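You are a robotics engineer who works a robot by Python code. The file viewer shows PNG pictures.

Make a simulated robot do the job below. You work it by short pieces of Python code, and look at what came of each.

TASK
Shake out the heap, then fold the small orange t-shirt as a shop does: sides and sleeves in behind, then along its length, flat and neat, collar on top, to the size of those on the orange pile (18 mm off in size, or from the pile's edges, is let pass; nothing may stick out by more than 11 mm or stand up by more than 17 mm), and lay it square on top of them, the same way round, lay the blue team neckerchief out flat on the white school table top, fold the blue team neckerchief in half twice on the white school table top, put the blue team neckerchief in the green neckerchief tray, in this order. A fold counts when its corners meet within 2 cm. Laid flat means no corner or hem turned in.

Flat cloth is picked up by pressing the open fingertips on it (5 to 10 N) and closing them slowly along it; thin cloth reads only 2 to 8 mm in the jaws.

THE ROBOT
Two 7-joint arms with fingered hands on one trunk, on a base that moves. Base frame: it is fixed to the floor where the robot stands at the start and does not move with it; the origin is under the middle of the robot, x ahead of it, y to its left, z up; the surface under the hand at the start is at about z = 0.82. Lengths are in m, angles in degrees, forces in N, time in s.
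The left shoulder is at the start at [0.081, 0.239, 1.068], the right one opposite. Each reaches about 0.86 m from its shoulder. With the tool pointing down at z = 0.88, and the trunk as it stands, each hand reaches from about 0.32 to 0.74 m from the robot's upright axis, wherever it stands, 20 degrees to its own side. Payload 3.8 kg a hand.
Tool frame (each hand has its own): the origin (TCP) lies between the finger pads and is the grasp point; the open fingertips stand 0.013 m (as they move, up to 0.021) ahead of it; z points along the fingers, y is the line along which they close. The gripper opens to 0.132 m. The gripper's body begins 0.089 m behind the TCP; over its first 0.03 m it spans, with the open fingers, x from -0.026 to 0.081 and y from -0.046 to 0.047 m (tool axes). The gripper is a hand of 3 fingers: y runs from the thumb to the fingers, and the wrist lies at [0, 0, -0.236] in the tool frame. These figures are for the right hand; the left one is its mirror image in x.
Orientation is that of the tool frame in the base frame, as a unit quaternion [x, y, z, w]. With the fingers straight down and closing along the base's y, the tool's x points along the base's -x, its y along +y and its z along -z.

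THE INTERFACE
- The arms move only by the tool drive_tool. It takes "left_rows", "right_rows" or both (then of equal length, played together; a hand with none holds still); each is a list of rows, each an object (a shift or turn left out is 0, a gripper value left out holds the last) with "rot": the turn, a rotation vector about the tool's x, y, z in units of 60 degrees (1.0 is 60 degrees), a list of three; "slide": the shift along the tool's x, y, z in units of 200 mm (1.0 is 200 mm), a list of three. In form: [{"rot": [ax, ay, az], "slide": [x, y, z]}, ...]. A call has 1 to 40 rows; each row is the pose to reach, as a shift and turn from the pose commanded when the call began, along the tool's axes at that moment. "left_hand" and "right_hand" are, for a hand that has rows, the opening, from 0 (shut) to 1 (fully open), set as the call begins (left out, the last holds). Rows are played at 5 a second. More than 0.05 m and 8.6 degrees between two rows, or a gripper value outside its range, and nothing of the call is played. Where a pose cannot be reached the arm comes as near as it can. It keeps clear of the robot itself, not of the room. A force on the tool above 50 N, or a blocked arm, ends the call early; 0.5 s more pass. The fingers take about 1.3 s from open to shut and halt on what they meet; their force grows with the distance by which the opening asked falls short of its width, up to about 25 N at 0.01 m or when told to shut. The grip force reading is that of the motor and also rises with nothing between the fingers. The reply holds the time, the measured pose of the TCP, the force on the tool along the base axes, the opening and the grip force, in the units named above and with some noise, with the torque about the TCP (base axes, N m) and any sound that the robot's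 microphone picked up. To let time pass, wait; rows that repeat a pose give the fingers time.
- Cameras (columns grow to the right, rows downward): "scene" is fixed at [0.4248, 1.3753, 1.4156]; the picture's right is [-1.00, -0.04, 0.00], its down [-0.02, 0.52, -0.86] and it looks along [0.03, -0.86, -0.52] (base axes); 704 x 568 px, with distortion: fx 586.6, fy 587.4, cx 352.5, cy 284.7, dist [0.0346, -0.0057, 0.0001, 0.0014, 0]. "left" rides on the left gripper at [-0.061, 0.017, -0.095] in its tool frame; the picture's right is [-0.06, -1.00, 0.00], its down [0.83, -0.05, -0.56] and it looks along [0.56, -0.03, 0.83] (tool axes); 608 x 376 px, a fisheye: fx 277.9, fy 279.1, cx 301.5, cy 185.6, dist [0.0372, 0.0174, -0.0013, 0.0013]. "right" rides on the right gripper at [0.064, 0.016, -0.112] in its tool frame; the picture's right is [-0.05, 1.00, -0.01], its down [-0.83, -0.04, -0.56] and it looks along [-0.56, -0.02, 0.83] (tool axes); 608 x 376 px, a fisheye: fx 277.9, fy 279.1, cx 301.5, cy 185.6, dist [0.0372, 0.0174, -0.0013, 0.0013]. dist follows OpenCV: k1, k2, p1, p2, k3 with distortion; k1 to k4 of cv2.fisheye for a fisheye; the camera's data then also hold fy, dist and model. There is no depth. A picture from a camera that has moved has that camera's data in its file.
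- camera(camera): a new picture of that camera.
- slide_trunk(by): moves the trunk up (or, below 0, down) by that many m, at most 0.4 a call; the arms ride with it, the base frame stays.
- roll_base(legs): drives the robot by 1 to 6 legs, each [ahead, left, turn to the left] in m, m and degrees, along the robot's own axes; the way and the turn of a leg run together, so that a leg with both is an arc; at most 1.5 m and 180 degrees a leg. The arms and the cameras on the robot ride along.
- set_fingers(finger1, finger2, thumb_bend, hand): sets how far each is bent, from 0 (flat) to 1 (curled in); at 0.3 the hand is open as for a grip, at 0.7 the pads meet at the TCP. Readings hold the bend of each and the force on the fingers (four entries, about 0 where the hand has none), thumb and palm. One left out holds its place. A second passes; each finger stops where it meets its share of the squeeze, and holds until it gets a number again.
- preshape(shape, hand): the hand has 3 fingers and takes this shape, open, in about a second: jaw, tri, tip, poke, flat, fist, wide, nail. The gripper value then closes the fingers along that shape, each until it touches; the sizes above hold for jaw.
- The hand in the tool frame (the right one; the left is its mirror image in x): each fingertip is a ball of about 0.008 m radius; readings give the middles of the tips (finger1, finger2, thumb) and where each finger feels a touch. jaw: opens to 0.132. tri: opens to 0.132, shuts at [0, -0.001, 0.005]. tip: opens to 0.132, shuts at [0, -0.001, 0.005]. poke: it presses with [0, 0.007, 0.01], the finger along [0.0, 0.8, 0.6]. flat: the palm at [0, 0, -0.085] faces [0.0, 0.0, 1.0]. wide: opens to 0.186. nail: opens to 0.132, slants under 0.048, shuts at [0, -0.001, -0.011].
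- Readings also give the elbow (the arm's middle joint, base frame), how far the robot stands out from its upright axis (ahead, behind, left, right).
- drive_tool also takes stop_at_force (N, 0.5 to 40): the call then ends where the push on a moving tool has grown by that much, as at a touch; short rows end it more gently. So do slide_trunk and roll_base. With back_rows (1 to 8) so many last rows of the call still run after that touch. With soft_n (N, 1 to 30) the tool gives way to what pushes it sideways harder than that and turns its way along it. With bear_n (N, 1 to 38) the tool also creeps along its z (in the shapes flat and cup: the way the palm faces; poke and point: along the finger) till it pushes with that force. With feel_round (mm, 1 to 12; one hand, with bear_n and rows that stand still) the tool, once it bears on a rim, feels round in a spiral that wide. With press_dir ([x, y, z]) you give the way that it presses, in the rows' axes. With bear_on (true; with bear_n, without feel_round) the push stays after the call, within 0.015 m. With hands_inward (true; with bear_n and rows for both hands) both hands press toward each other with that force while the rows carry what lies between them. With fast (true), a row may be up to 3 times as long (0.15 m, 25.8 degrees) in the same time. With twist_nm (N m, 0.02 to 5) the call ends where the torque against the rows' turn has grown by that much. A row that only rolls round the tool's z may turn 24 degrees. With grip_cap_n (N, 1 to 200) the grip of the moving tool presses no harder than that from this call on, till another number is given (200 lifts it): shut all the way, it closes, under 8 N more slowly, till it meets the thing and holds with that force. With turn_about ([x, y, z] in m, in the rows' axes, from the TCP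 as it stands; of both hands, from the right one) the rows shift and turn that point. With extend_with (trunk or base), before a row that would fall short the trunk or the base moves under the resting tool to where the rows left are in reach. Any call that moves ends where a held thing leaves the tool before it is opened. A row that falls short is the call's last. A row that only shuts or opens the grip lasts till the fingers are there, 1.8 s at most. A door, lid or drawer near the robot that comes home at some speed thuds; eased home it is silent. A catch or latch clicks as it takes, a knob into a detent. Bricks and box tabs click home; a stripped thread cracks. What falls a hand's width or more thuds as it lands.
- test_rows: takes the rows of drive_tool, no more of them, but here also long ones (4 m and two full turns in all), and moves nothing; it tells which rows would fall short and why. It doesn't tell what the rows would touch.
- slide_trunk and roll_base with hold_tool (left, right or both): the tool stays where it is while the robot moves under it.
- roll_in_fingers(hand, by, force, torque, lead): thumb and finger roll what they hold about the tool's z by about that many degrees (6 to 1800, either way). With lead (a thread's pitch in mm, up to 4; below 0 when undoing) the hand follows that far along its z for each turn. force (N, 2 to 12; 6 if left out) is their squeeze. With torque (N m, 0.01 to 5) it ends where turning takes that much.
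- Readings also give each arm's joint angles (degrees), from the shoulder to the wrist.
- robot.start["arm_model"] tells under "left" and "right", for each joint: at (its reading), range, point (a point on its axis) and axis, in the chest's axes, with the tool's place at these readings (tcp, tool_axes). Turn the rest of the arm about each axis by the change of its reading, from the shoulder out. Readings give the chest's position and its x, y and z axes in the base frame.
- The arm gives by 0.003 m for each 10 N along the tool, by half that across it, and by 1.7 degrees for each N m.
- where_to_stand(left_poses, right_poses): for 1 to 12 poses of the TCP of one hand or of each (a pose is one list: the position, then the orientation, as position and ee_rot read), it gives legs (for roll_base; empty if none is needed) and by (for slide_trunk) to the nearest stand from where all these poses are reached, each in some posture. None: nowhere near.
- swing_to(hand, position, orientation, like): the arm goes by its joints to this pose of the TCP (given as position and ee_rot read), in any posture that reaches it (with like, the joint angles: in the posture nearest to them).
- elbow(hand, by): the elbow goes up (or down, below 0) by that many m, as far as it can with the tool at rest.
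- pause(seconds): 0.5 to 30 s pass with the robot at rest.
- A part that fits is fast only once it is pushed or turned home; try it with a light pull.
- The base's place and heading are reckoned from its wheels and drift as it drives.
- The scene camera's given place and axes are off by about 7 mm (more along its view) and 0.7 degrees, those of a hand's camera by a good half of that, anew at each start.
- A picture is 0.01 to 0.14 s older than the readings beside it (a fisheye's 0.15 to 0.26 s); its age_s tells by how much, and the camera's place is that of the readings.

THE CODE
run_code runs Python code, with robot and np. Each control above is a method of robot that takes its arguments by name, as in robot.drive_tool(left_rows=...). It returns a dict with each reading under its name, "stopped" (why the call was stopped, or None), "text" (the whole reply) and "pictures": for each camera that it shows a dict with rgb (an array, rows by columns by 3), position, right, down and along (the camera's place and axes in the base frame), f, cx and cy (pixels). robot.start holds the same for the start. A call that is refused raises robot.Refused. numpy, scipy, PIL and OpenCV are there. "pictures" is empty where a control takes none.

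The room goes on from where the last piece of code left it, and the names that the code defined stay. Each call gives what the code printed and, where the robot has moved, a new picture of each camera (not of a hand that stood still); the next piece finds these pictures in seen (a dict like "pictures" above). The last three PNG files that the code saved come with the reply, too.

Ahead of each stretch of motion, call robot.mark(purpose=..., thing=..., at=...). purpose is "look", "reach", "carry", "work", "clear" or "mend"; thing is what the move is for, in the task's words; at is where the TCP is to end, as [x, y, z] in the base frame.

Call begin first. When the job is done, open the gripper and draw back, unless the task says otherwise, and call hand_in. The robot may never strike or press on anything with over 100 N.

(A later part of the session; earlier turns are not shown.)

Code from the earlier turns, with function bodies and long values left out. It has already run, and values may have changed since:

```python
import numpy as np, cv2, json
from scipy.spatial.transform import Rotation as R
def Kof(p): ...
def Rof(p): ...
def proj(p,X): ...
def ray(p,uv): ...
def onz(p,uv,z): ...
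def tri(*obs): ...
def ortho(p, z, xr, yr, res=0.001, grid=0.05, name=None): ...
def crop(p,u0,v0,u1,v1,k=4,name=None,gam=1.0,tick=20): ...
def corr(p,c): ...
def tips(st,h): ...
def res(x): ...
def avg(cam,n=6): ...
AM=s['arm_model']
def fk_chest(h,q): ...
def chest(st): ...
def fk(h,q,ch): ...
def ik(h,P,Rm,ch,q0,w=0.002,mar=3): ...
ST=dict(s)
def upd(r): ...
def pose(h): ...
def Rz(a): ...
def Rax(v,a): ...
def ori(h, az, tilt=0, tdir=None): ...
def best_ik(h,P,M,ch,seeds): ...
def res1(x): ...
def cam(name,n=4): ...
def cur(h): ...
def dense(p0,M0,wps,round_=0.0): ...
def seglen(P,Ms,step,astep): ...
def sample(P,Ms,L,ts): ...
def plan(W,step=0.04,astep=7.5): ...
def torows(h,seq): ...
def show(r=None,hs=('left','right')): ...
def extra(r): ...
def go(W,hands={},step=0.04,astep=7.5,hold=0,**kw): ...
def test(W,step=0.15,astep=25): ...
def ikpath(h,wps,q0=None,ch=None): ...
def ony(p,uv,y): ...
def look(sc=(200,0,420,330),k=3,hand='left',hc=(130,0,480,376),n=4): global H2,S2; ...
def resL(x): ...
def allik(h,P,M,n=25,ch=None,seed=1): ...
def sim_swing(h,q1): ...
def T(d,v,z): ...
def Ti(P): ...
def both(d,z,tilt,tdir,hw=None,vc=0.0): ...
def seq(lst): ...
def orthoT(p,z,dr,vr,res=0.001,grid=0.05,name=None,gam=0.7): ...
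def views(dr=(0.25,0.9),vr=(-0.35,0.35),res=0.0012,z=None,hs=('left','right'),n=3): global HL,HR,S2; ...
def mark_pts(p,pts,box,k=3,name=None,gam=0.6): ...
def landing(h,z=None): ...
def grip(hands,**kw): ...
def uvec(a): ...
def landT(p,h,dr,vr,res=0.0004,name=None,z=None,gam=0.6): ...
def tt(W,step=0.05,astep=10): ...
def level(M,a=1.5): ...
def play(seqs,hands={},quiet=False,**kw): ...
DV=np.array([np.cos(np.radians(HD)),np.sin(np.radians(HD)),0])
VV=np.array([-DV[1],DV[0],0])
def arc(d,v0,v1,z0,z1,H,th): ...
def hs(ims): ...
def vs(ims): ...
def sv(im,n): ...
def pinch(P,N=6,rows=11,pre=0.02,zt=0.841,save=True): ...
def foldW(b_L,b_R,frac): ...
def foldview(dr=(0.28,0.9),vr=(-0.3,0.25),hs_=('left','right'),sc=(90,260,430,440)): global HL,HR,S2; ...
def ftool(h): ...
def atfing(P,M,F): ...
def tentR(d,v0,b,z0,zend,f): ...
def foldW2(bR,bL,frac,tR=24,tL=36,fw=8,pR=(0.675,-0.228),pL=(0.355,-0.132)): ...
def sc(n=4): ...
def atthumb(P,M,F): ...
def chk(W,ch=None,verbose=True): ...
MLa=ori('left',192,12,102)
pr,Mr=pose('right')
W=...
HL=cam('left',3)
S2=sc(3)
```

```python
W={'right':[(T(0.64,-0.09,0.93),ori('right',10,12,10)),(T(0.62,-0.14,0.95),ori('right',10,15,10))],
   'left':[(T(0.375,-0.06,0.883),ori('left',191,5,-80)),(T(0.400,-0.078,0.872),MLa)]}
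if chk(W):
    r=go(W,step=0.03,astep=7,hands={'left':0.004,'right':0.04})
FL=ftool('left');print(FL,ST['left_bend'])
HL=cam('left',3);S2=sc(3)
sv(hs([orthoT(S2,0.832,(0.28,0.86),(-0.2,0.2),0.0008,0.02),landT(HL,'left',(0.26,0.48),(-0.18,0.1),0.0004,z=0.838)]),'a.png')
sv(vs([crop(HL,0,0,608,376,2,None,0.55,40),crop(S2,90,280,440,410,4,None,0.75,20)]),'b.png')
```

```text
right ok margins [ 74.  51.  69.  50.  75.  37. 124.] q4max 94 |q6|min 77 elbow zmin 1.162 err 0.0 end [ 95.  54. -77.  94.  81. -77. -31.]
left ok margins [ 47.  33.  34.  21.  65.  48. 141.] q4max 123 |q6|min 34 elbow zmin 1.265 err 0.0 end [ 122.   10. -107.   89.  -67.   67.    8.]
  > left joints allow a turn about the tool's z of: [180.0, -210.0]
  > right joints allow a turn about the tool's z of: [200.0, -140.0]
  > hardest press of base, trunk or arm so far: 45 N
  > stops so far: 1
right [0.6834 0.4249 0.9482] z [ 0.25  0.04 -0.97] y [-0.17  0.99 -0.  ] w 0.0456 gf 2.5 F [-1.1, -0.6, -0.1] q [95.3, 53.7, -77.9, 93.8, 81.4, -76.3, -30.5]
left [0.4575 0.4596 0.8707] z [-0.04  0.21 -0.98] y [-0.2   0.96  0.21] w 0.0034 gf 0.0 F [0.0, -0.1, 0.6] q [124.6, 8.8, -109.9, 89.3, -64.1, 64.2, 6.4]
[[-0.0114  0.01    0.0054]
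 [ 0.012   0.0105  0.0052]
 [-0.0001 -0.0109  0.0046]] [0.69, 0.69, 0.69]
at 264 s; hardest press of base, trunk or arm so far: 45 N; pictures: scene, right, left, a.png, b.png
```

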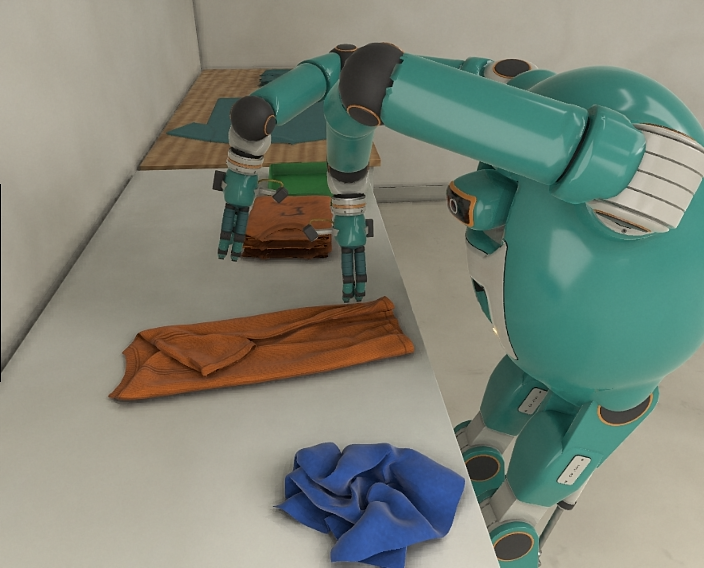

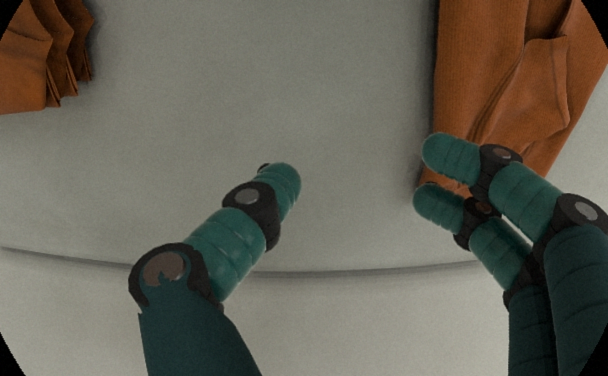

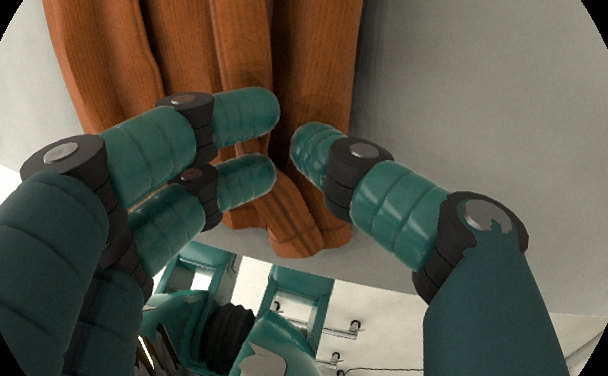

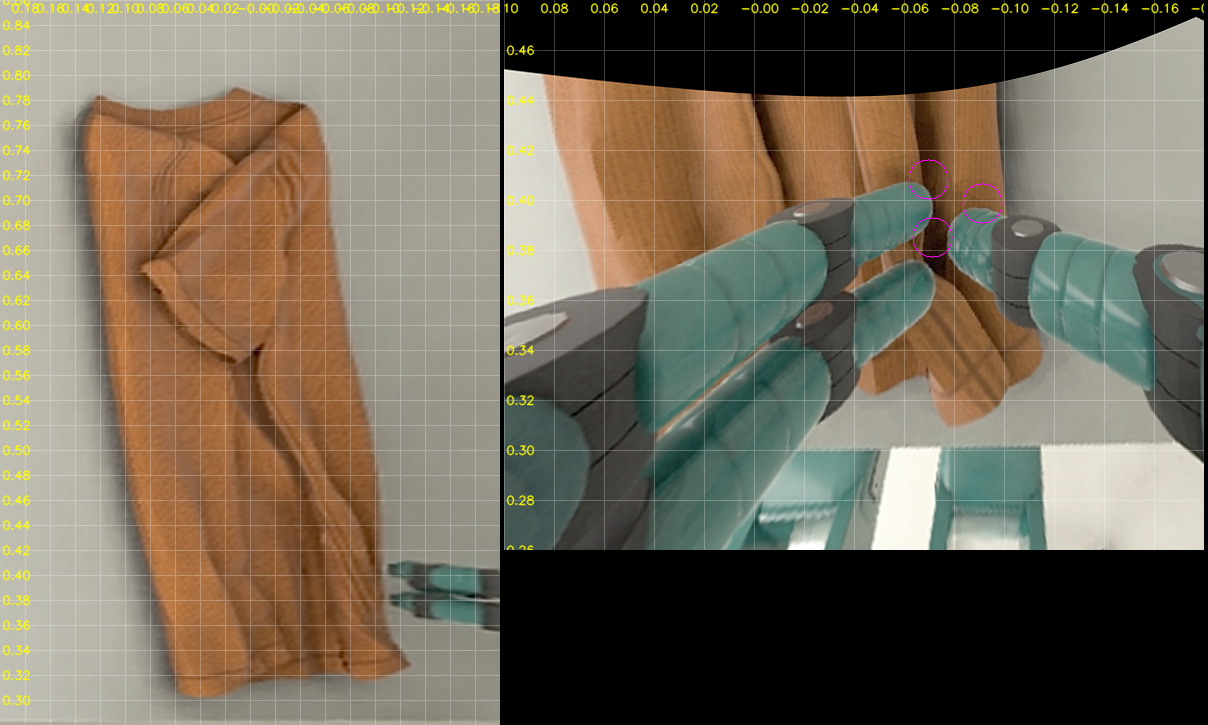

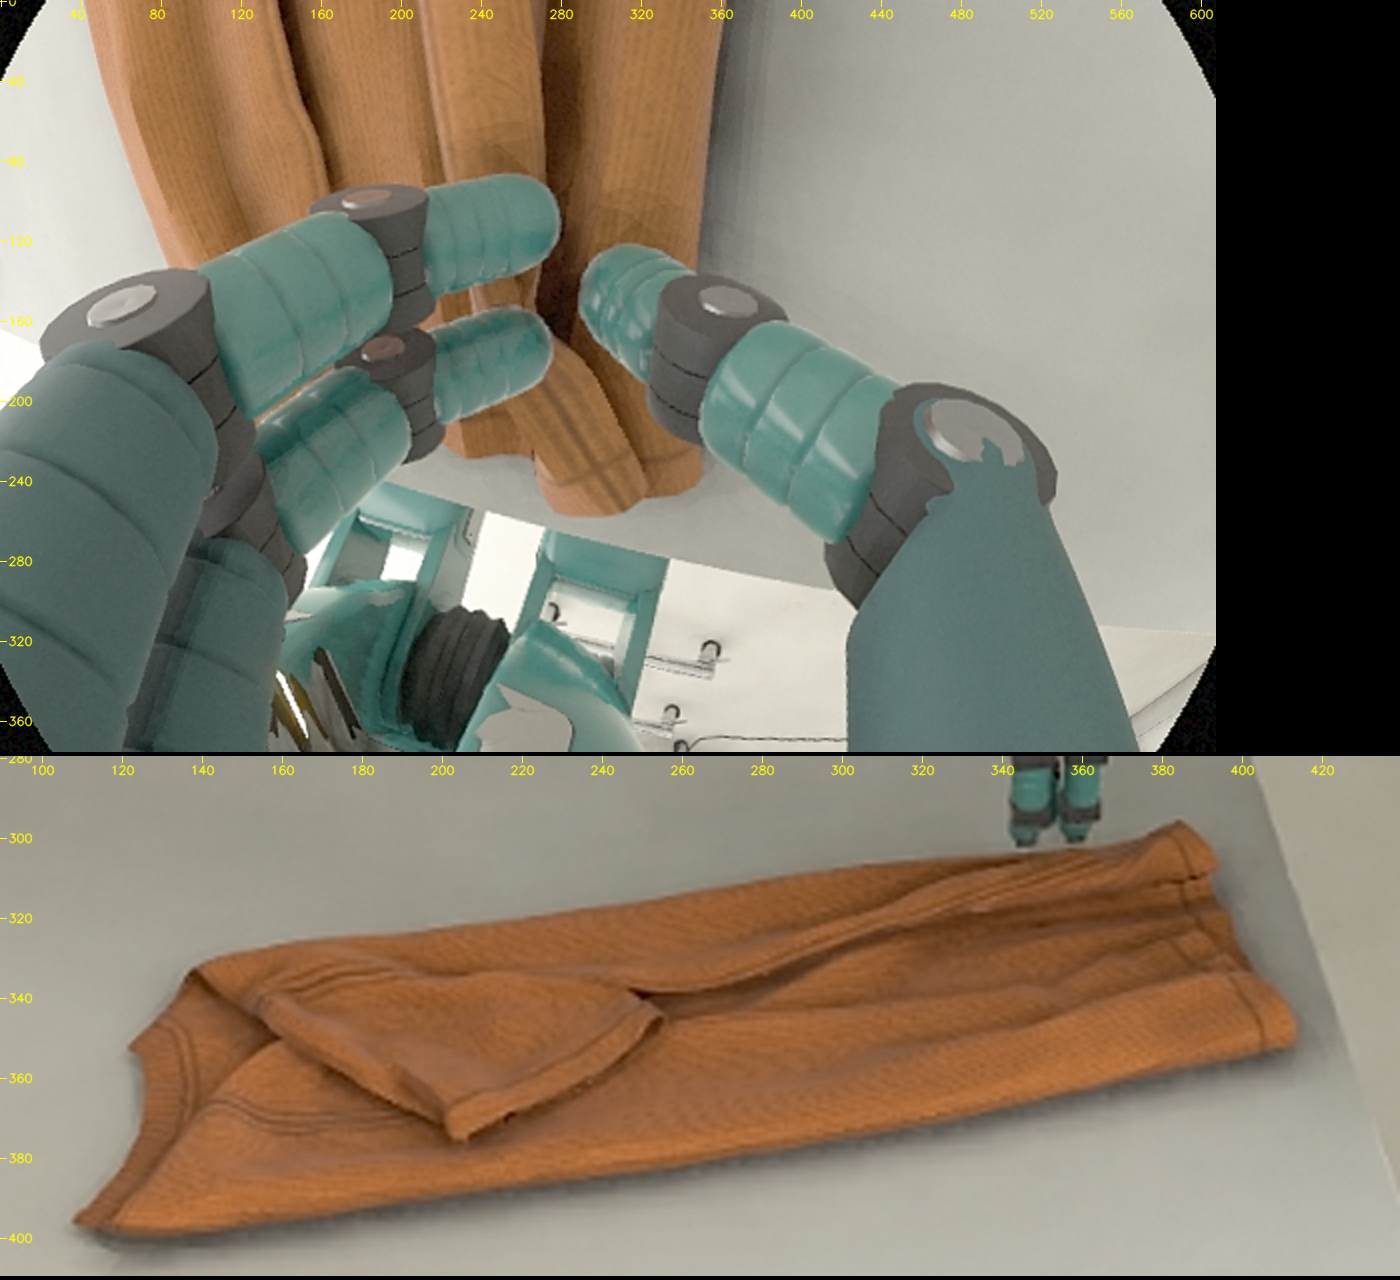

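```python
W={'left':[(atthumb(T(0.378,-0.095,0.856),MLa,FL),MLa)]}
chk(W,verbose=False)
robot.mark(purpose='work',thing='small orange t-shirt',at=list(map(float,atthumb(T(0.378,-0.095,0.836),MLa,FL))))
r=go(W,step=0.02,quiet=True)
r=go({'left':[(atthumb(T(0.378,-0.095,0.829),MLa,FL),MLa)]},step=0.004,stop_at_force=3)
print([Ti(t) for t in tips(ST,'left')])
a=crop(cam('left',2),100,0,500,300,2,None,0.55,40)
r=upd(robot.set_fingers(hand='left',finger1=0.42,finger2=0.42))
print([Ti(t) for t in tips(ST,'left')],ST['left_ft_force'])
b=crop(cam('left',2),60,0,460,300,2,None,0.55,40);S2=sc(3)
sv(vs([hs([a,b]),crop(S2,200,280,440,390,5,None,0.75,20)]),'b.png')
```

```text
> left joints allow a turn about the tool's z of: [180.0, -220.0]
  > hardest press of base, trunk or arm so far: 45 N
  > stops so far: 1
  > left joints allow a turn about the tool's z of: [180.0, -220.0]
  > hardest press of base, trunk or arm so far: 45 N
  > stops so far: 1
  > stopped in row 7 (left hand): the force on the tool changed by as much as was asked; the commanded pose now lies on the row's line, as far along as the tool got
STOPPED: stopped in row 7 (left hand): the force on the tool changed by as much as was asked; the commanded pose now lies on the row's line, as far along as the tool got
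left [0.4379 0.454  0.8411] z [-0.05  0.2  -0.98] y [-0.2   0.96  0.21] w 0.004 gf 0.1 F [-0.1, 0.6, 1.6] q [123.4, 5.8, -112.0, 90.5, -65.4, 60.2, 9.9]
[array([ 0.388 , -0.073 ,  0.8378]), array([ 0.3647, -0.0745,  0.8382]), array([ 0.3785, -0.0945,  0.8343])]
[array([ 0.3849, -0.0312,  0.8459]), array([ 0.3611, -0.0338,  0.8462]), array([ 0.3784, -0.0945,  0.8341])] [0.0, 0.6, 0.8]
at 268 s; hardest press of base, trunk or arm so far: 45 N; pictures: scene, right, left, b.png
```

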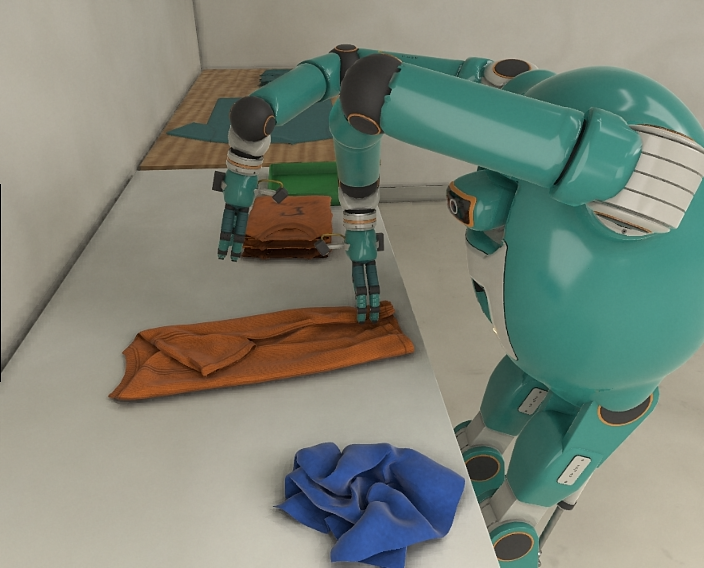

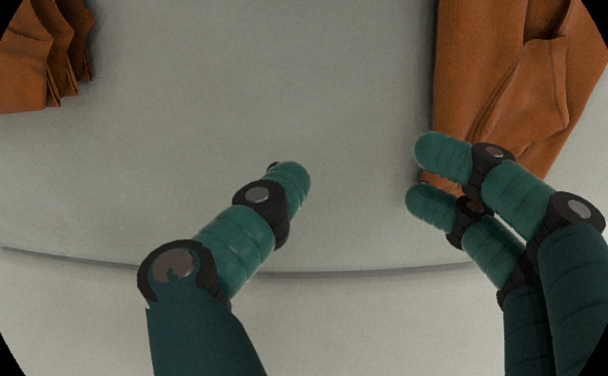

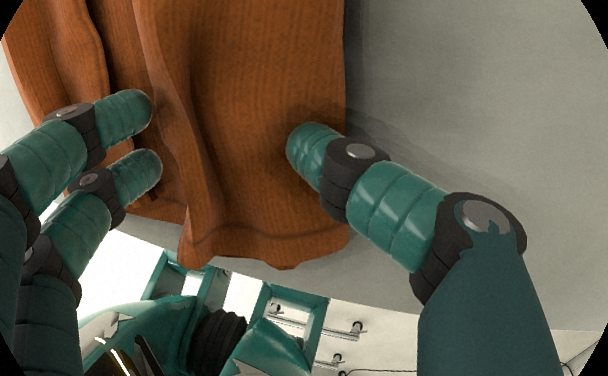

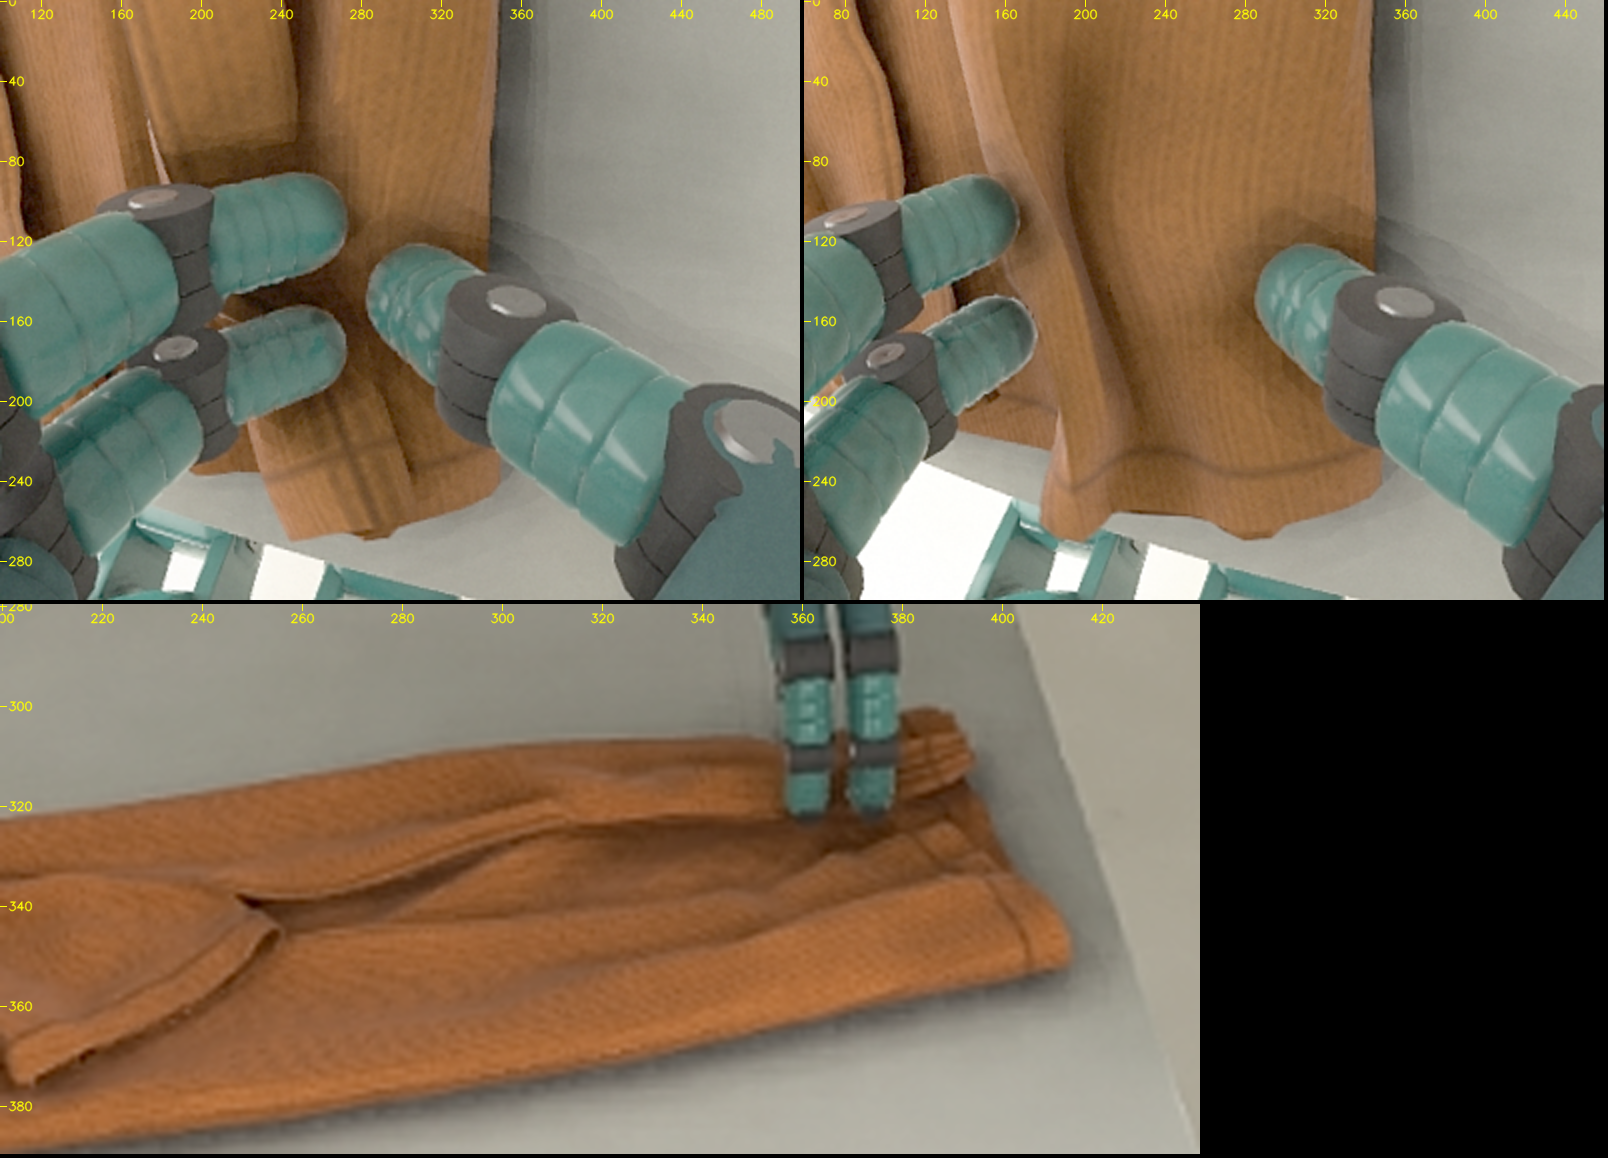

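```python
pl,Ml=pose('left')
W={'left':[(pl+[0,0,-0.0012],Ml),(pl-0.055*DV+[0,0,-0.0012],Ml)]}
if chk(W):
    robot.mark(purpose='work',thing='small orange t-shirt',at=list(map(float,W['left'][-1][0])))
    r=go(W,step=0.014)
S2=sc(4);HL=cam('left',3)
sv(hs([orthoT(S2,0.830,(0.22,0.80),(-0.2,0.2),0.0007,0.02),landT(HL,'left',(0.22,0.44),(-0.18,0.1),0.0004,z=0.83)]),'a.png')
sv(vs([crop(S2,90,280,460,410,4,None,0.75,20)]),'b.png')
```

```text
left ok margins [ 43.  26.  35.  45.  97.  57. 152.] q4max 99 |q6|min 56 elbow zmin 1.267 err 0.0 end [ 127.    3. -111.   99.  -67.   56.   20.]
  > left joints allow a turn about the tool's z of: [190.0, -210.0]
  > hardest press of base, trunk or arm so far: 45 N
  > stops so far: 1
left [0.3833 0.4469 0.84  ] z [-0.05  0.2  -0.98] y [-0.2   0.96  0.21] w 0.0508 gf 0.0 F [0.1, 0.7, 1.8] q [126.5, 3.5, -110.8, 98.7, -67.1, 56.7, 20.0]
at 270 s; hardest press of base, trunk or arm so far: 45 N; pictures: scene, left, a.png, b.png
```

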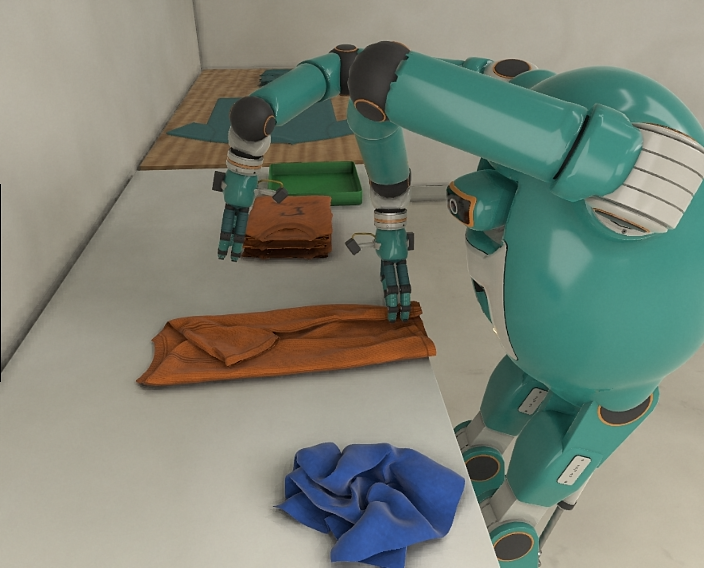

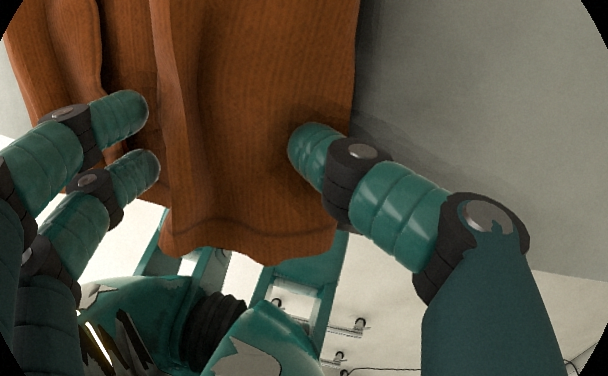

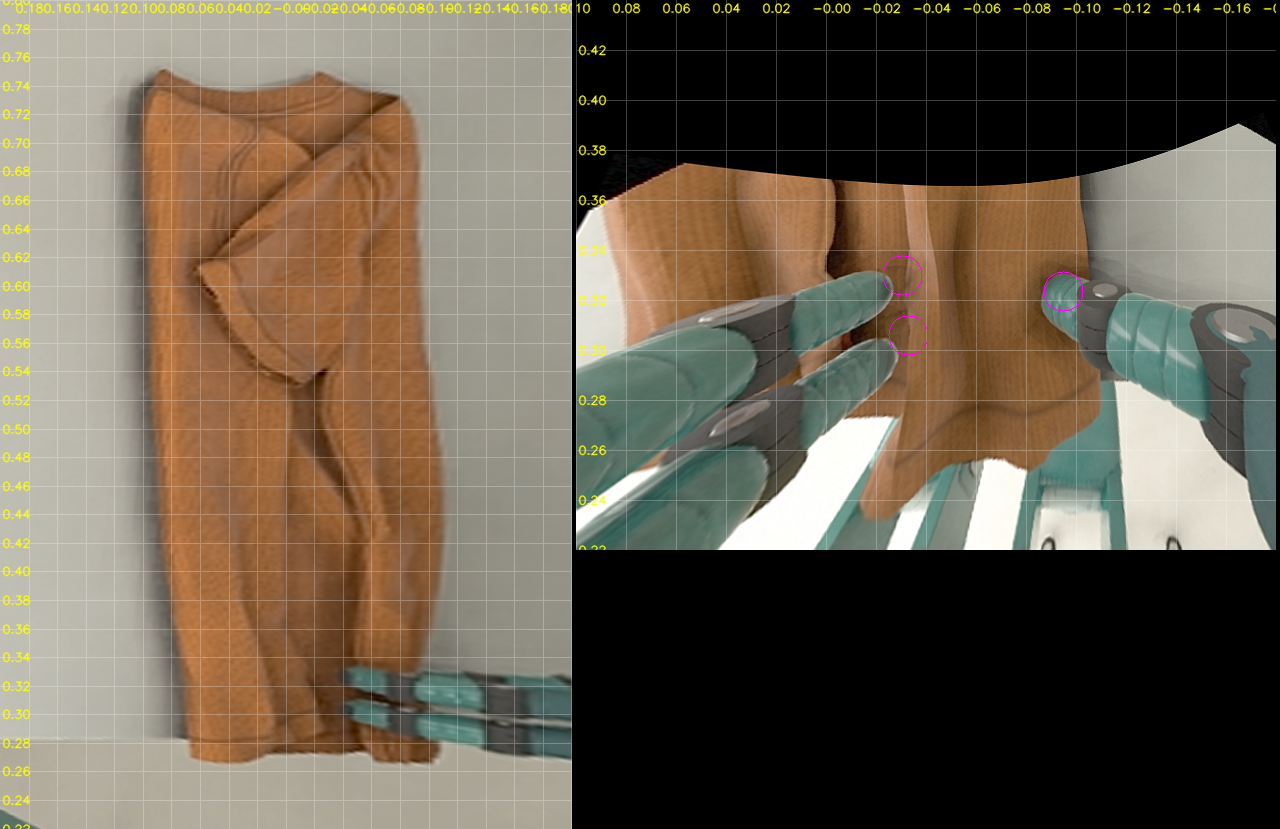

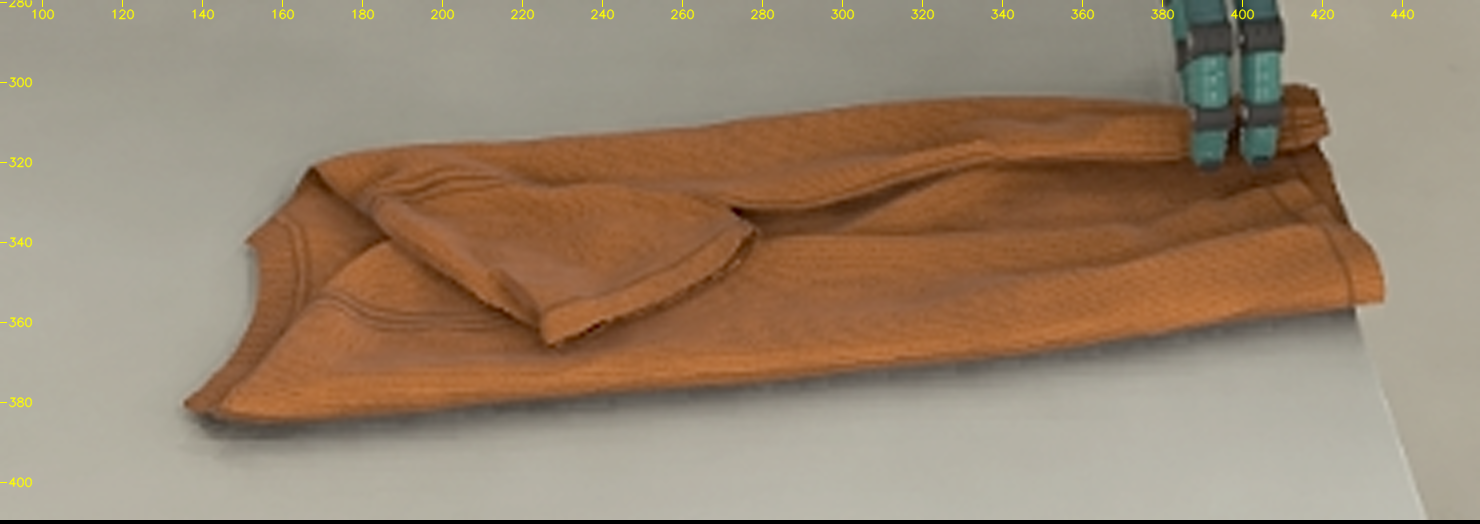

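```python
AX=10.5
MRf=level(ori('right',AX+90));MLf=level(ori('left',AX+270))
print((MRf[:,1]@DV).round(2),(MLf[:,1]@DV).round(2))
pl,Ml=pose('left')
WA={'left':[(pl+[0,0,0.04],Ml),(T(0.43,0.02,0.96),ori('left',225)),(T(0.58,0.085,1.0),MLf)],
    'right':[(T(0.62,-0.135,0.96),ori('right',20,12,10)),(T(0.61,-0.11,0.985),ori('right',55,5,10)),(T(0.59,-0.075,1.0),MRf)]}
print(chk(WA))
ch0=(np.array([0.15,0.5024,1.0752]),np.array([[0.8869,0.1103,-0.4486],[-0.1234,0.9924,0.0],[0.4452,0.0554,0.8937]]).T)
for h,p,M in (('left',(0.70,0.074),MLf),('right',(0.695,-0.06),MRf)):
    q=np.array(ST[h+'_joint angles'],float)
    for pp,MM in plan(WA,0.04,10)[h]: q,e,a=ik(h,pp,MM,chest(ST),q)
    ikpath(h,[(T(0.6,p[1],0.9),M),(T(*p,0.838),M)],q,ch0)
```

```text
-1.0 -1.0
left ok margins [ 37.  30.  26.  32. 100.  49. 122.] q4max 112 |q6|min 53 elbow zmin 1.298 err 0.0 end [ 130.   40. -121.   80.  -47.   66.   50.]
right ok margins [67. 63. 70. 54. 66. 22. 46.] q4max 90 |q6|min 79 elbow zmin 1.210 err 0.0 end [ 103.   40.  -74.   76.   98.  -93. -126.]
True
[0.639 0.639 0.9  ] [ 145.   45. -121.   87.  -51.   66.   56.] 0.0 0.0
[0.739 0.651 0.838] [ 130.   31. -118.   51.  -50.   72.   39.] 0.0 0.0
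[0.656 0.506 0.9  ] [ 114.   45.  -70.   85.   95.  -96. -118.] 0.0 0.0
[0.75  0.517 0.838] [ 113.   32.  -74.   52.   90.  -91. -139.] 0.0 0.0
at 270 s; hardest press of base, trunk or arm so far: 45 N; pictures: scene
```

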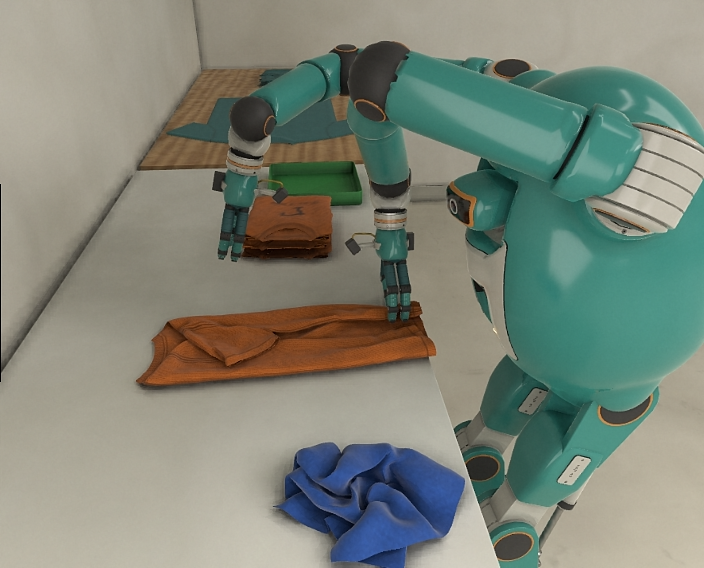

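```python
chU=chest(ST)
B0=np.array([0.1112,0.4957,0.0])
def chest_at(ch,dd,dv,dyaw):
    Rr=Rz(dyaw);return B0+Rr@(ch[0]-B0)+dd*DV+dv*VV,Rr@ch[1]
def pitchM(h,ax,pit): return ori(h,ax+(90 if h=='right' else 270),pit,ax)
def simpath(h,q,ch,wps,pr=True):
    rg=np.array(AM[h]['range']);worst=99;zmin=9;emax=0
    for (p0,M0),(p1,M1) in zip(wps[:-1],wps[1:]):
        rv=R.from_matrix(M1@M0.T).as_rotvec();n=int(max(np.linalg.norm(p1-p0)/0.04,np.degrees(np.linalg.norm(rv))/10,1))+1
        for f in np.arange(1,n+1)/n:
            q,e,a=ik(h,p0+(p1-p0)*f,R.from_rotvec(rv*f).as_matrix()@M0,ch,q);emax=max(emax,e*1000,a)
            worst=min(worst,np.minimum(q-rg[:,0],rg[:,1]-q).min());zmin=min(zmin,fk(h,q,ch)[2][3][2])
        if pr: print(' ',h,Ti(p1).round(3),q.round(0),'elb',Ti(fk(h,q,ch)[2][3]).round(2),'err %.1f'%max(e*1000,a))
    return q,worst,zmin,emax
Q0={'left':np.array([130,31,-118,51,-50,72,39.]),'right':np.array([113,32,-74,52,90,-91,-139.])}
QE={}
for h,v in (('left',0.074),('right',-0.06)):
    q=Q0[h]
    q,*o=simpath(h,q,ch0,[(T(0.70,v,0.838),pitchM(h,AX,0)),(T(0.63,v,0.98),pitchM(h,AX,10))]);print(o)
    q,*o=simpath(h,q,chest_at(ch0,-0.25,0,0),[(T(0.38,v,0.98),pitchM(h,AX,10)),(T(0.31,v-0.02,0.865),pitchM(h,AX,35)),(T(0.33,v-0.02,0.85),pitchM(h,AX,-12))]);print(o)
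    q,*o=simpath(h,q,chest_at(ch0,-0.38,0,0),[(T(0.2,v-0.02,0.88),pitchM(h,AX,-12)),(T(0.2,v-0.02,0.83),pitchM(h,AX,50)),(T(0.27,v-0.02,0.83),pitchM(h,AX,50)),(T(0.3,v-0.02,1.12),pitchM(h,AX,30))]);print(o);QE[h]=q
```

```text
left [0.63  0.074 0.98 ] [ 154.   47. -121.   87.  -56.   66.   59.] elb [0.39 0.29 1.29] err 0.0
[np.float64(15.658198540149897), np.float64(1.19958691808579), np.float64(0.003924592351788523)]
  left [0.31  0.054 0.865] [ 154.   38. -128.  125. -114.   53.  128.] elb [0.15 0.24 1.28] err 0.0
  left [0.33  0.054 0.85 ] [ 132.   41. -109.   79.  -54.   75.   56.] elb [0.2  0.28 1.18] err 0.0
[np.float64(10.712636145248666), np.float64(1.1801204751403156), np.float64(0.004470762735115907)]
  left [0.2   0.054 0.83 ] [ 137.   36. -122.  126. -139.   76.  140.] elb [0.07 0.24 1.2 ] err 0.0
  left [0.27  0.054 0.83 ] [ 136.   38. -123.  113. -138.   66.  131.] elb [0.07 0.25 1.19] err 0.0
  left [0.3   0.054 1.12 ] [ 156.   48. -105.   80.  -75.   76.   64.] elb [0.   0.28 1.3 ] err 0.0
[np.float64(13.56594497038978), np.float64(1.193407795806889), np.float64(0.003004974144935052)]
  right [ 0.63 -0.06  0.98] [ 122.   48.  -68.   86.   91.  -96. -117.] elb [ 0.45 -0.32  1.15] err 0.0
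[np.float64(18.721401158671483), np.float64(1.095846562073185), np.float64(0.0030459728025617693)]
  right [ 0.31  -0.08   0.865] [106.  57. -76. 130.  53. -88. -84.] elb [ 0.18 -0.39  1.08] err 0.0
  right [ 0.33 -0.08  0.85] [ 108.   44.  -69.   81.   98.  -99. -122.] elb [ 0.21 -0.32  1.07] err 0.0
[np.float64(14.2769923288229), np.float64(1.0714406432084345), np.float64(0.0022931569711259624)]
  right [ 0.2  -0.08  0.83] [ 96.  53. -81. 131.  24. -91. -80.] elb [ 0.05 -0.39  1.03] err 0.0
  right [ 0.27 -0.08  0.83] [ 98.  53. -80. 118.  27. -80. -87.] elb [ 0.05 -0.38  1.03] err 0.0
  right [ 0.3  -0.08  1.12] [ 130.   51.  -61.   83.   80.  -98. -123.] elb [ 0.05 -0.33  1.2 ] err 0.0
[np.float64(12.520707912195405), np.float64(1.0256453613442336), np.float64(0.0017227480806974226)]
at 270 s; hardest press of base, trunk or arm so far: 45 N; pictures: none, as the robot has not moved
```

```python
PA=-87.0
PU=np.array([np.cos(np.radians(PA)),np.sin(np.radians(PA)),0]);PW=np.array([-PU[1],PU[0],0])  # PU toward fold end, PW to the hands' left
PF=np.array([0.614,0.0085,0])   # middle of the pile's fold end
def PP(s,w,z): return PF-s*PU+w*PW+np.array([0,0,z])
res=[]
for up,c0 in ((0,ch0),(1,chU)):
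  for dd,dv,dy in [(-0.1,0,0),(-0.1,-0.1,0),(-0.1,0.1,-20),(-0.1,0.0,-20),(-0.1,-0.1,-20),(-0.1,0.05,-35),(-0.1,-0.05,-35),(-0.15,0.05,-35),(-0.05,0.0,-20),(-0.1,-0.15,-35)]:
    ch=chest_at(c0,dd,dv,dy);out=[]
    for h,w in (('left',0.062),('right',-0.062)):
        p0,M0,_=fk(h,QE[h],ch)
        q,wo,zm,em=simpath(h,QE[h],ch,[(p0,M0),(PP(0.02,w,1.10),pitchM(h,PA,20)),(PP(0.15,w,1.02),pitchM(h,PA,35)),(PP(0.205,w,0.895),pitchM(h,PA,50)),(PP(0.28,w,0.90),pitchM(h,PA,50))],False)
        out.append((round(wo),round(zm,2),round(em,1),q.round(0).astype(int).tolist()))
    print(up,dd,dv,dy,out)
```

```text
0 -0.1 0 0 [(7, np.float64(1.06), np.float64(133.8), [120, -1, -86, 11, -33, 61, -71]), (3, np.float64(1.19), np.float64(0.0), [134, 48, -114, 98, 95, -107, -17])]
0 -0.1 -0.1 0 [(3, np.float64(1.06), np.float64(87.9), [118, 5, -80, 5, -36, 76, -79]), (3, np.float64(1.19), np.float64(0.0), [137, 32, -115, 86, 105, -107, -15])]
0 -0.1 0.1 -20 [(3, np.float64(1.06), np.float64(138.7), [118, 8, -83, 5, -37, 62, -66]), (3, np.float64(1.12), np.float64(0.0), [124, 35, -98, 80, 74, -112, -40])]
0 -0.1 0.0 -20 [(3, np.float64(1.07), np.float64(87.9), [115, 17, -63, 5, -54, 77, -72]), (3, np.float64(1.14), np.float64(0.0), [130, 21, -102, 72, 85, -112, -34])]
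0 -0.1 -0.1 -20 [(3, np.float64(1.07), np.float64(49.8), [111, 25, -30, 5, -85, 92, -79]), (3, np.float64(1.14), np.float64(0.0), [135, 4, -106, 56, 94, -112, -34])]
0 -0.1 0.05 -35 [(3, np.float64(1.07), np.float64(76.6), [111, 28, -39, 5, -78, 82, -70]), (3, np.float64(1.1), np.float64(9.8), [125, 5, -90, 52, 65, -112, -53])]
0 -0.1 -0.05 -35 [(3, np.float64(1.08), np.float64(65.5), [107, 36, -15, 5, -98, 96, -77]), (3, np.float64(1.09), np.float64(0.0), [131, -12, -94, 34, 73, -112, -54])]
0 -0.15 0.05 -35 [(3, np.float64(1.07), np.float64(90.6), [111, 31, -61, 5, -55, 77, -72]), (9, np.float64(1.07), np.float64(27.7), [126, -14, -96, 11, 66, -100, -73])]
0 -0.05 0.0 -20 [(3, np.float64(1.07), np.float64(74.1), [115, 14, -41, 5, -77, 83, -70]), (3, np.float64(1.16), np.float64(0.0), [132, 26, -103, 88, 90, -112, -23])]
0 -0.1 -0.15 -35 [(9, np.float64(1.11), np.float64(8.4), [93, 94, -76, 102, -43, 36, -54]), (3, np.float64(1.09), np.float64(18.2), [135, -20, -90, 33, 75, -112, -48])]
1 -0.1 0 0 [(3, np.float64(1.11), np.float64(149.0), [97, -6, -86, 11, -33, 48, -78]), (3, np.float64(1.16), np.float64(0.0), [96, 38, -97, 81, 75, -112, -24])]
1 -0.1 -0.1 0 [(7, np.float64(1.11), np.float64(98.3), [95, 2, -86, 11, -30, 61, -85]), (3, np.float64(1.17), np.float64(0.0), [101, 22, -100, 67, 83, -112, -22])]
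1 -0.1 0.1 -20 [(9, np.float64(1.11), np.float64(160.1), [94, 5, -86, 11, -34, 45, -72]), (8, np.float64(1.14), np.float64(0.6), [95, 21, -89, 59, 56, -107, -49])]
1 -0.1 0.0 -20 [(3, np.float64(1.11), np.float64(102.5), [92, 10, -82, 5, -33, 62, -81]), (5, np.float64(1.14), np.float64(0.0), [98, 7, -90, 50, 61, -110, -45])]
1 -0.1 -0.1 -20 [(3, np.float64(1.11), np.float64(58.8), [88, 18, -59, 5, -53, 76, -87]), (3, np.float64(1.12), np.float64(0.0), [102, -15, -94, 20, 65, -108, -52])]
1 -0.1 0.05 -35 [(3, np.float64(1.11), np.float64(92.0), [88, 21, -69, 5, -43, 65, -78]), (5, np.float64(1.11), np.float64(15.9), [102, -18, -97, 11, 61, -93, -68])]
1 -0.1 -0.05 -35 [(3, np.float64(1.11), np.float64(48.3), [83, 29, -32, 5, -76, 80, -85]), (3, np.float64(1.11), np.float64(13.8), [104, -20, -90, 24, 58, -100, -57])]
1 -0.15 0.05 -35 [(3, np.float64(1.11), np.float64(108.8), [88, 23, -82, 5, -30, 60, -80]), (6, np.float64(1.12), np.float64(34.8), [102, -17, -91, 11, 54, -87, -70])]
1 -0.05 0.0 -20 [(3, np.float64(1.11), np.float64(85.9), [92, 8, -68, 5, -47, 67, -79]), (3, np.float64(1.15), np.float64(0.0), [100, 15, -95, 71, 70, -112, -31])]
1 -0.1 -0.15 -35 [(9, np.float64(1.14), np.float64(14.6), [67, 75, -70, 86, -46, 36, -63]), (3, np.float64(1.13), np.float64(35.1), [109, -20, -90, 38, 66, -101, -45])]
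at 270 s; hardest press of base, trunk or arm so far: 45 N; pictures: none, as the robot has not moved
```

```python
for up,c0 in ((0,ch0),):
  for dd,dv,dy in [(-0.03,-0.1,-10),(-0.03,-0.1,-20),(-0.03,-0.18,-20),(-0.05,-0.18,-20),(-0.05,-0.25,-20),(-0.05,-0.2,-10),(-0.03,-0.12,-30),(-0.08,-0.2,-25),(-0.08,-0.28,-15)]:
    ch=chest_at(c0,dd,dv,dy);out=[]
    for h,w in (('left',0.062),('right',-0.062)):
        p0,M0,_=fk(h,QE[h],ch);p1=PP(0.2,w,1.10)
        q,*_=simpath(h,QE[h],ch,[(p0,M0),(p1,pitchM(h,PA,45))],False)
        q,wo,zm,em=simpath(h,q,ch,[(p1,pitchM(h,PA,45)),(PP(0.02,w,1.09),pitchM(h,PA,45)),(PP(0.15,w,1.02),pitchM(h,PA,45)),(PP(0.205,w,0.895),pitchM(h,PA,48)),(PP(0.27,w,0.90),pitchM(h,PA,48))],False)
        out.append((round(wo),float(round(zm,2)),float(round(em,1)),q.round(0).astype(int).tolist()))
    print(up,dd,dv,dy,out)
```

```text
0 -0.03 -0.1 -10 [(9, 1.11, 16.4, [117, 49, -90, 87, -52, 35, -40]), (4, 1.23, 0.0, [145, 23, -117, 94, 112, -99, -12])]
0 -0.03 -0.1 -20 [(23, 1.1, 0.0, [109, 65, -83, 99, -65, 35, -28]), (4, 1.21, 0.0, [145, 12, -112, 82, 109, -102, -19])]
0 -0.03 -0.18 -20 [(35, 1.12, 0.0, [106, 78, -83, 107, -57, 35, -39]), (4, 1.19, 0.0, [149, -3, -115, 67, 118, -103, -23])]
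0 -0.05 -0.18 -20 [(36, 1.11, 0.0, [105, 76, -81, 102, -55, 38, -42]), (5, 1.18, 0.0, [148, -5, -117, 60, 118, -103, -28])]
0 -0.05 -0.25 -20 [(36, 1.12, 0.0, [103, 87, -82, 105, -46, 40, -54]), (3, 1.13, 0.0, [145, -20, -118, 35, 118, -111, -35])]
0 -0.05 -0.2 -10 [(35, 1.09, 0.0, [105, 62, -76, 92, -56, 45, -46]), (3, 1.2, 0.0, [146, 5, -118, 70, 120, -103, -19])]
0 -0.03 -0.12 -30 [(33, 1.13, 0.0, [110, 85, -90, 111, -62, 29, -29]), (5, 1.18, 0.0, [147, -3, -110, 67, 108, -103, -28])]
0 -0.08 -0.2 -25 [(37, 1.12, 0.0, [103, 85, -82, 100, -47, 40, -52]), (3, 1.11, 1.4, [140, -20, -111, 29, 104, -112, -44])]
0 -0.08 -0.28 -15 [(38, 1.1, 0.0, [101, 78, -77, 93, -44, 49, -60]), (3, 1.11, 8.1, [141, -20, -120, 27, 117, -112, -38])]
at 270 s; hardest press of base, trunk or arm so far: 45 N; pictures: none, as the robot has not moved
```

```python
robot.mark(purpose='reach',thing='small orange t-shirt',at=list(map(float,T(0.70,0.074,0.84))))
pl,Ml=pose('left')
r=go({'left':[(pl+[0,0,0.03],Ml)]},step=0.03,quiet=True)
WA['left'][0]=(pose('left')[0]+[0,0,0.02],Ml)
r=go(WA,step=0.045,astep=8,hands={'left':0.04,'right':0.04})
if not r['stopped']:
    r=upd(robot.slide_trunk(by=-0.095));print(r['stopped'],Ti(pose('left')[0]),Ti(pose('right')[0]),ST['chest position'])
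    W={'left':[(T(0.695,0.074,0.885),MLf)],'right':[(T(0.69,-0.060,0.885),MRf)]}
    if chk(W): r=go(W,step=0.04)
S2=sc(3);HL=cam('left',3);HR=cam('right',3)
sv(hs([landT(HL,'left',(0.56,0.80),(-0.12,0.14),0.0004,z=0.83),landT(HR,'right',(0.56,0.80),(-0.12,0.14),0.0004,z=0.83)]),'a.png')
```

```text
> left joints allow a turn about the tool's z of: [190.0, -210.0]
  > hardest press of base, trunk or arm so far: 45 N
  > stops so far: 1
  > left joints allow a turn about the tool's z of: [230.0, -140.0]
  > right joints allow a turn about the tool's z of: [300.0, -40.0]
  > hardest press of base, trunk or arm so far: 45 N
  > stops so far: 1
left [0.6169 0.6479 1.0021] z [-0.02 -0.   -1.  ] y [-0.98 -0.19  0.02] w 0.0407 gf 0.0 F [-0.4, 0.1, 0.0] q [129.8, 39.7, -121.0, 80.2, -47.2, 66.0, 50.0]
right [0.6475 0.4897 1.0001] z [-0.02 -0.   -1.  ] y [-0.98 -0.18  0.02] w 0.0389 gf 0.0 F [-1.1, 5.4, 1.0] q [102.0, 40.0, -73.4, 75.8, 96.9, -93.3, -125.8]
None [0.579  0.0864 0.9088] [ 0.5899 -0.0749  0.907 ] [0.1515, 0.5027, 1.0683]
left ok margins [ 40.  60.  52.  52.  95.  30. 111.] q4max 83 |q6|min 82 elbow zmin 1.140 err 0.0 end [126.  37. -94.  54. -69.  85.  46.]
right ok margins [60. 53. 94. 52. 84.  5. 34.] q4max 79 |q6|min 105 elbow zmin 1.043 err 0.0 end [ 110.   30.  -53.   54.   76. -105. -138.]
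  > left joints allow a turn about the tool's z of: [220.0, -130.0]
  > right joints allow a turn about the tool's z of: [310.0, -30.0]
  > hardest press of base, trunk or arm so far: 45 N
  > stops so far: 1
left [0.7335 0.6506 0.8839] z [-0.02 -0.   -1.  ] y [-0.98 -0.19  0.02] w 0.0407 gf 0.1 F [-0.7, 0.1, 0.3] q [126.3, 36.7, -94.4, 54.3, -69.4, 85.3, 45.9]
right [0.7444 0.5166 0.884 ] z [-0.03 -0.01 -1.  ] y [-0.98 -0.18  0.03] w 0.0391 gf 0.0 F [-1.9, 5.3, 0.8] q [112.5, 31.5, -59.7, 53.9, 81.0, -101.7, -137.8]
at 277 s; hardest press of base, trunk or arm so far: 45 N; pictures: scene, right, left, a.png
```

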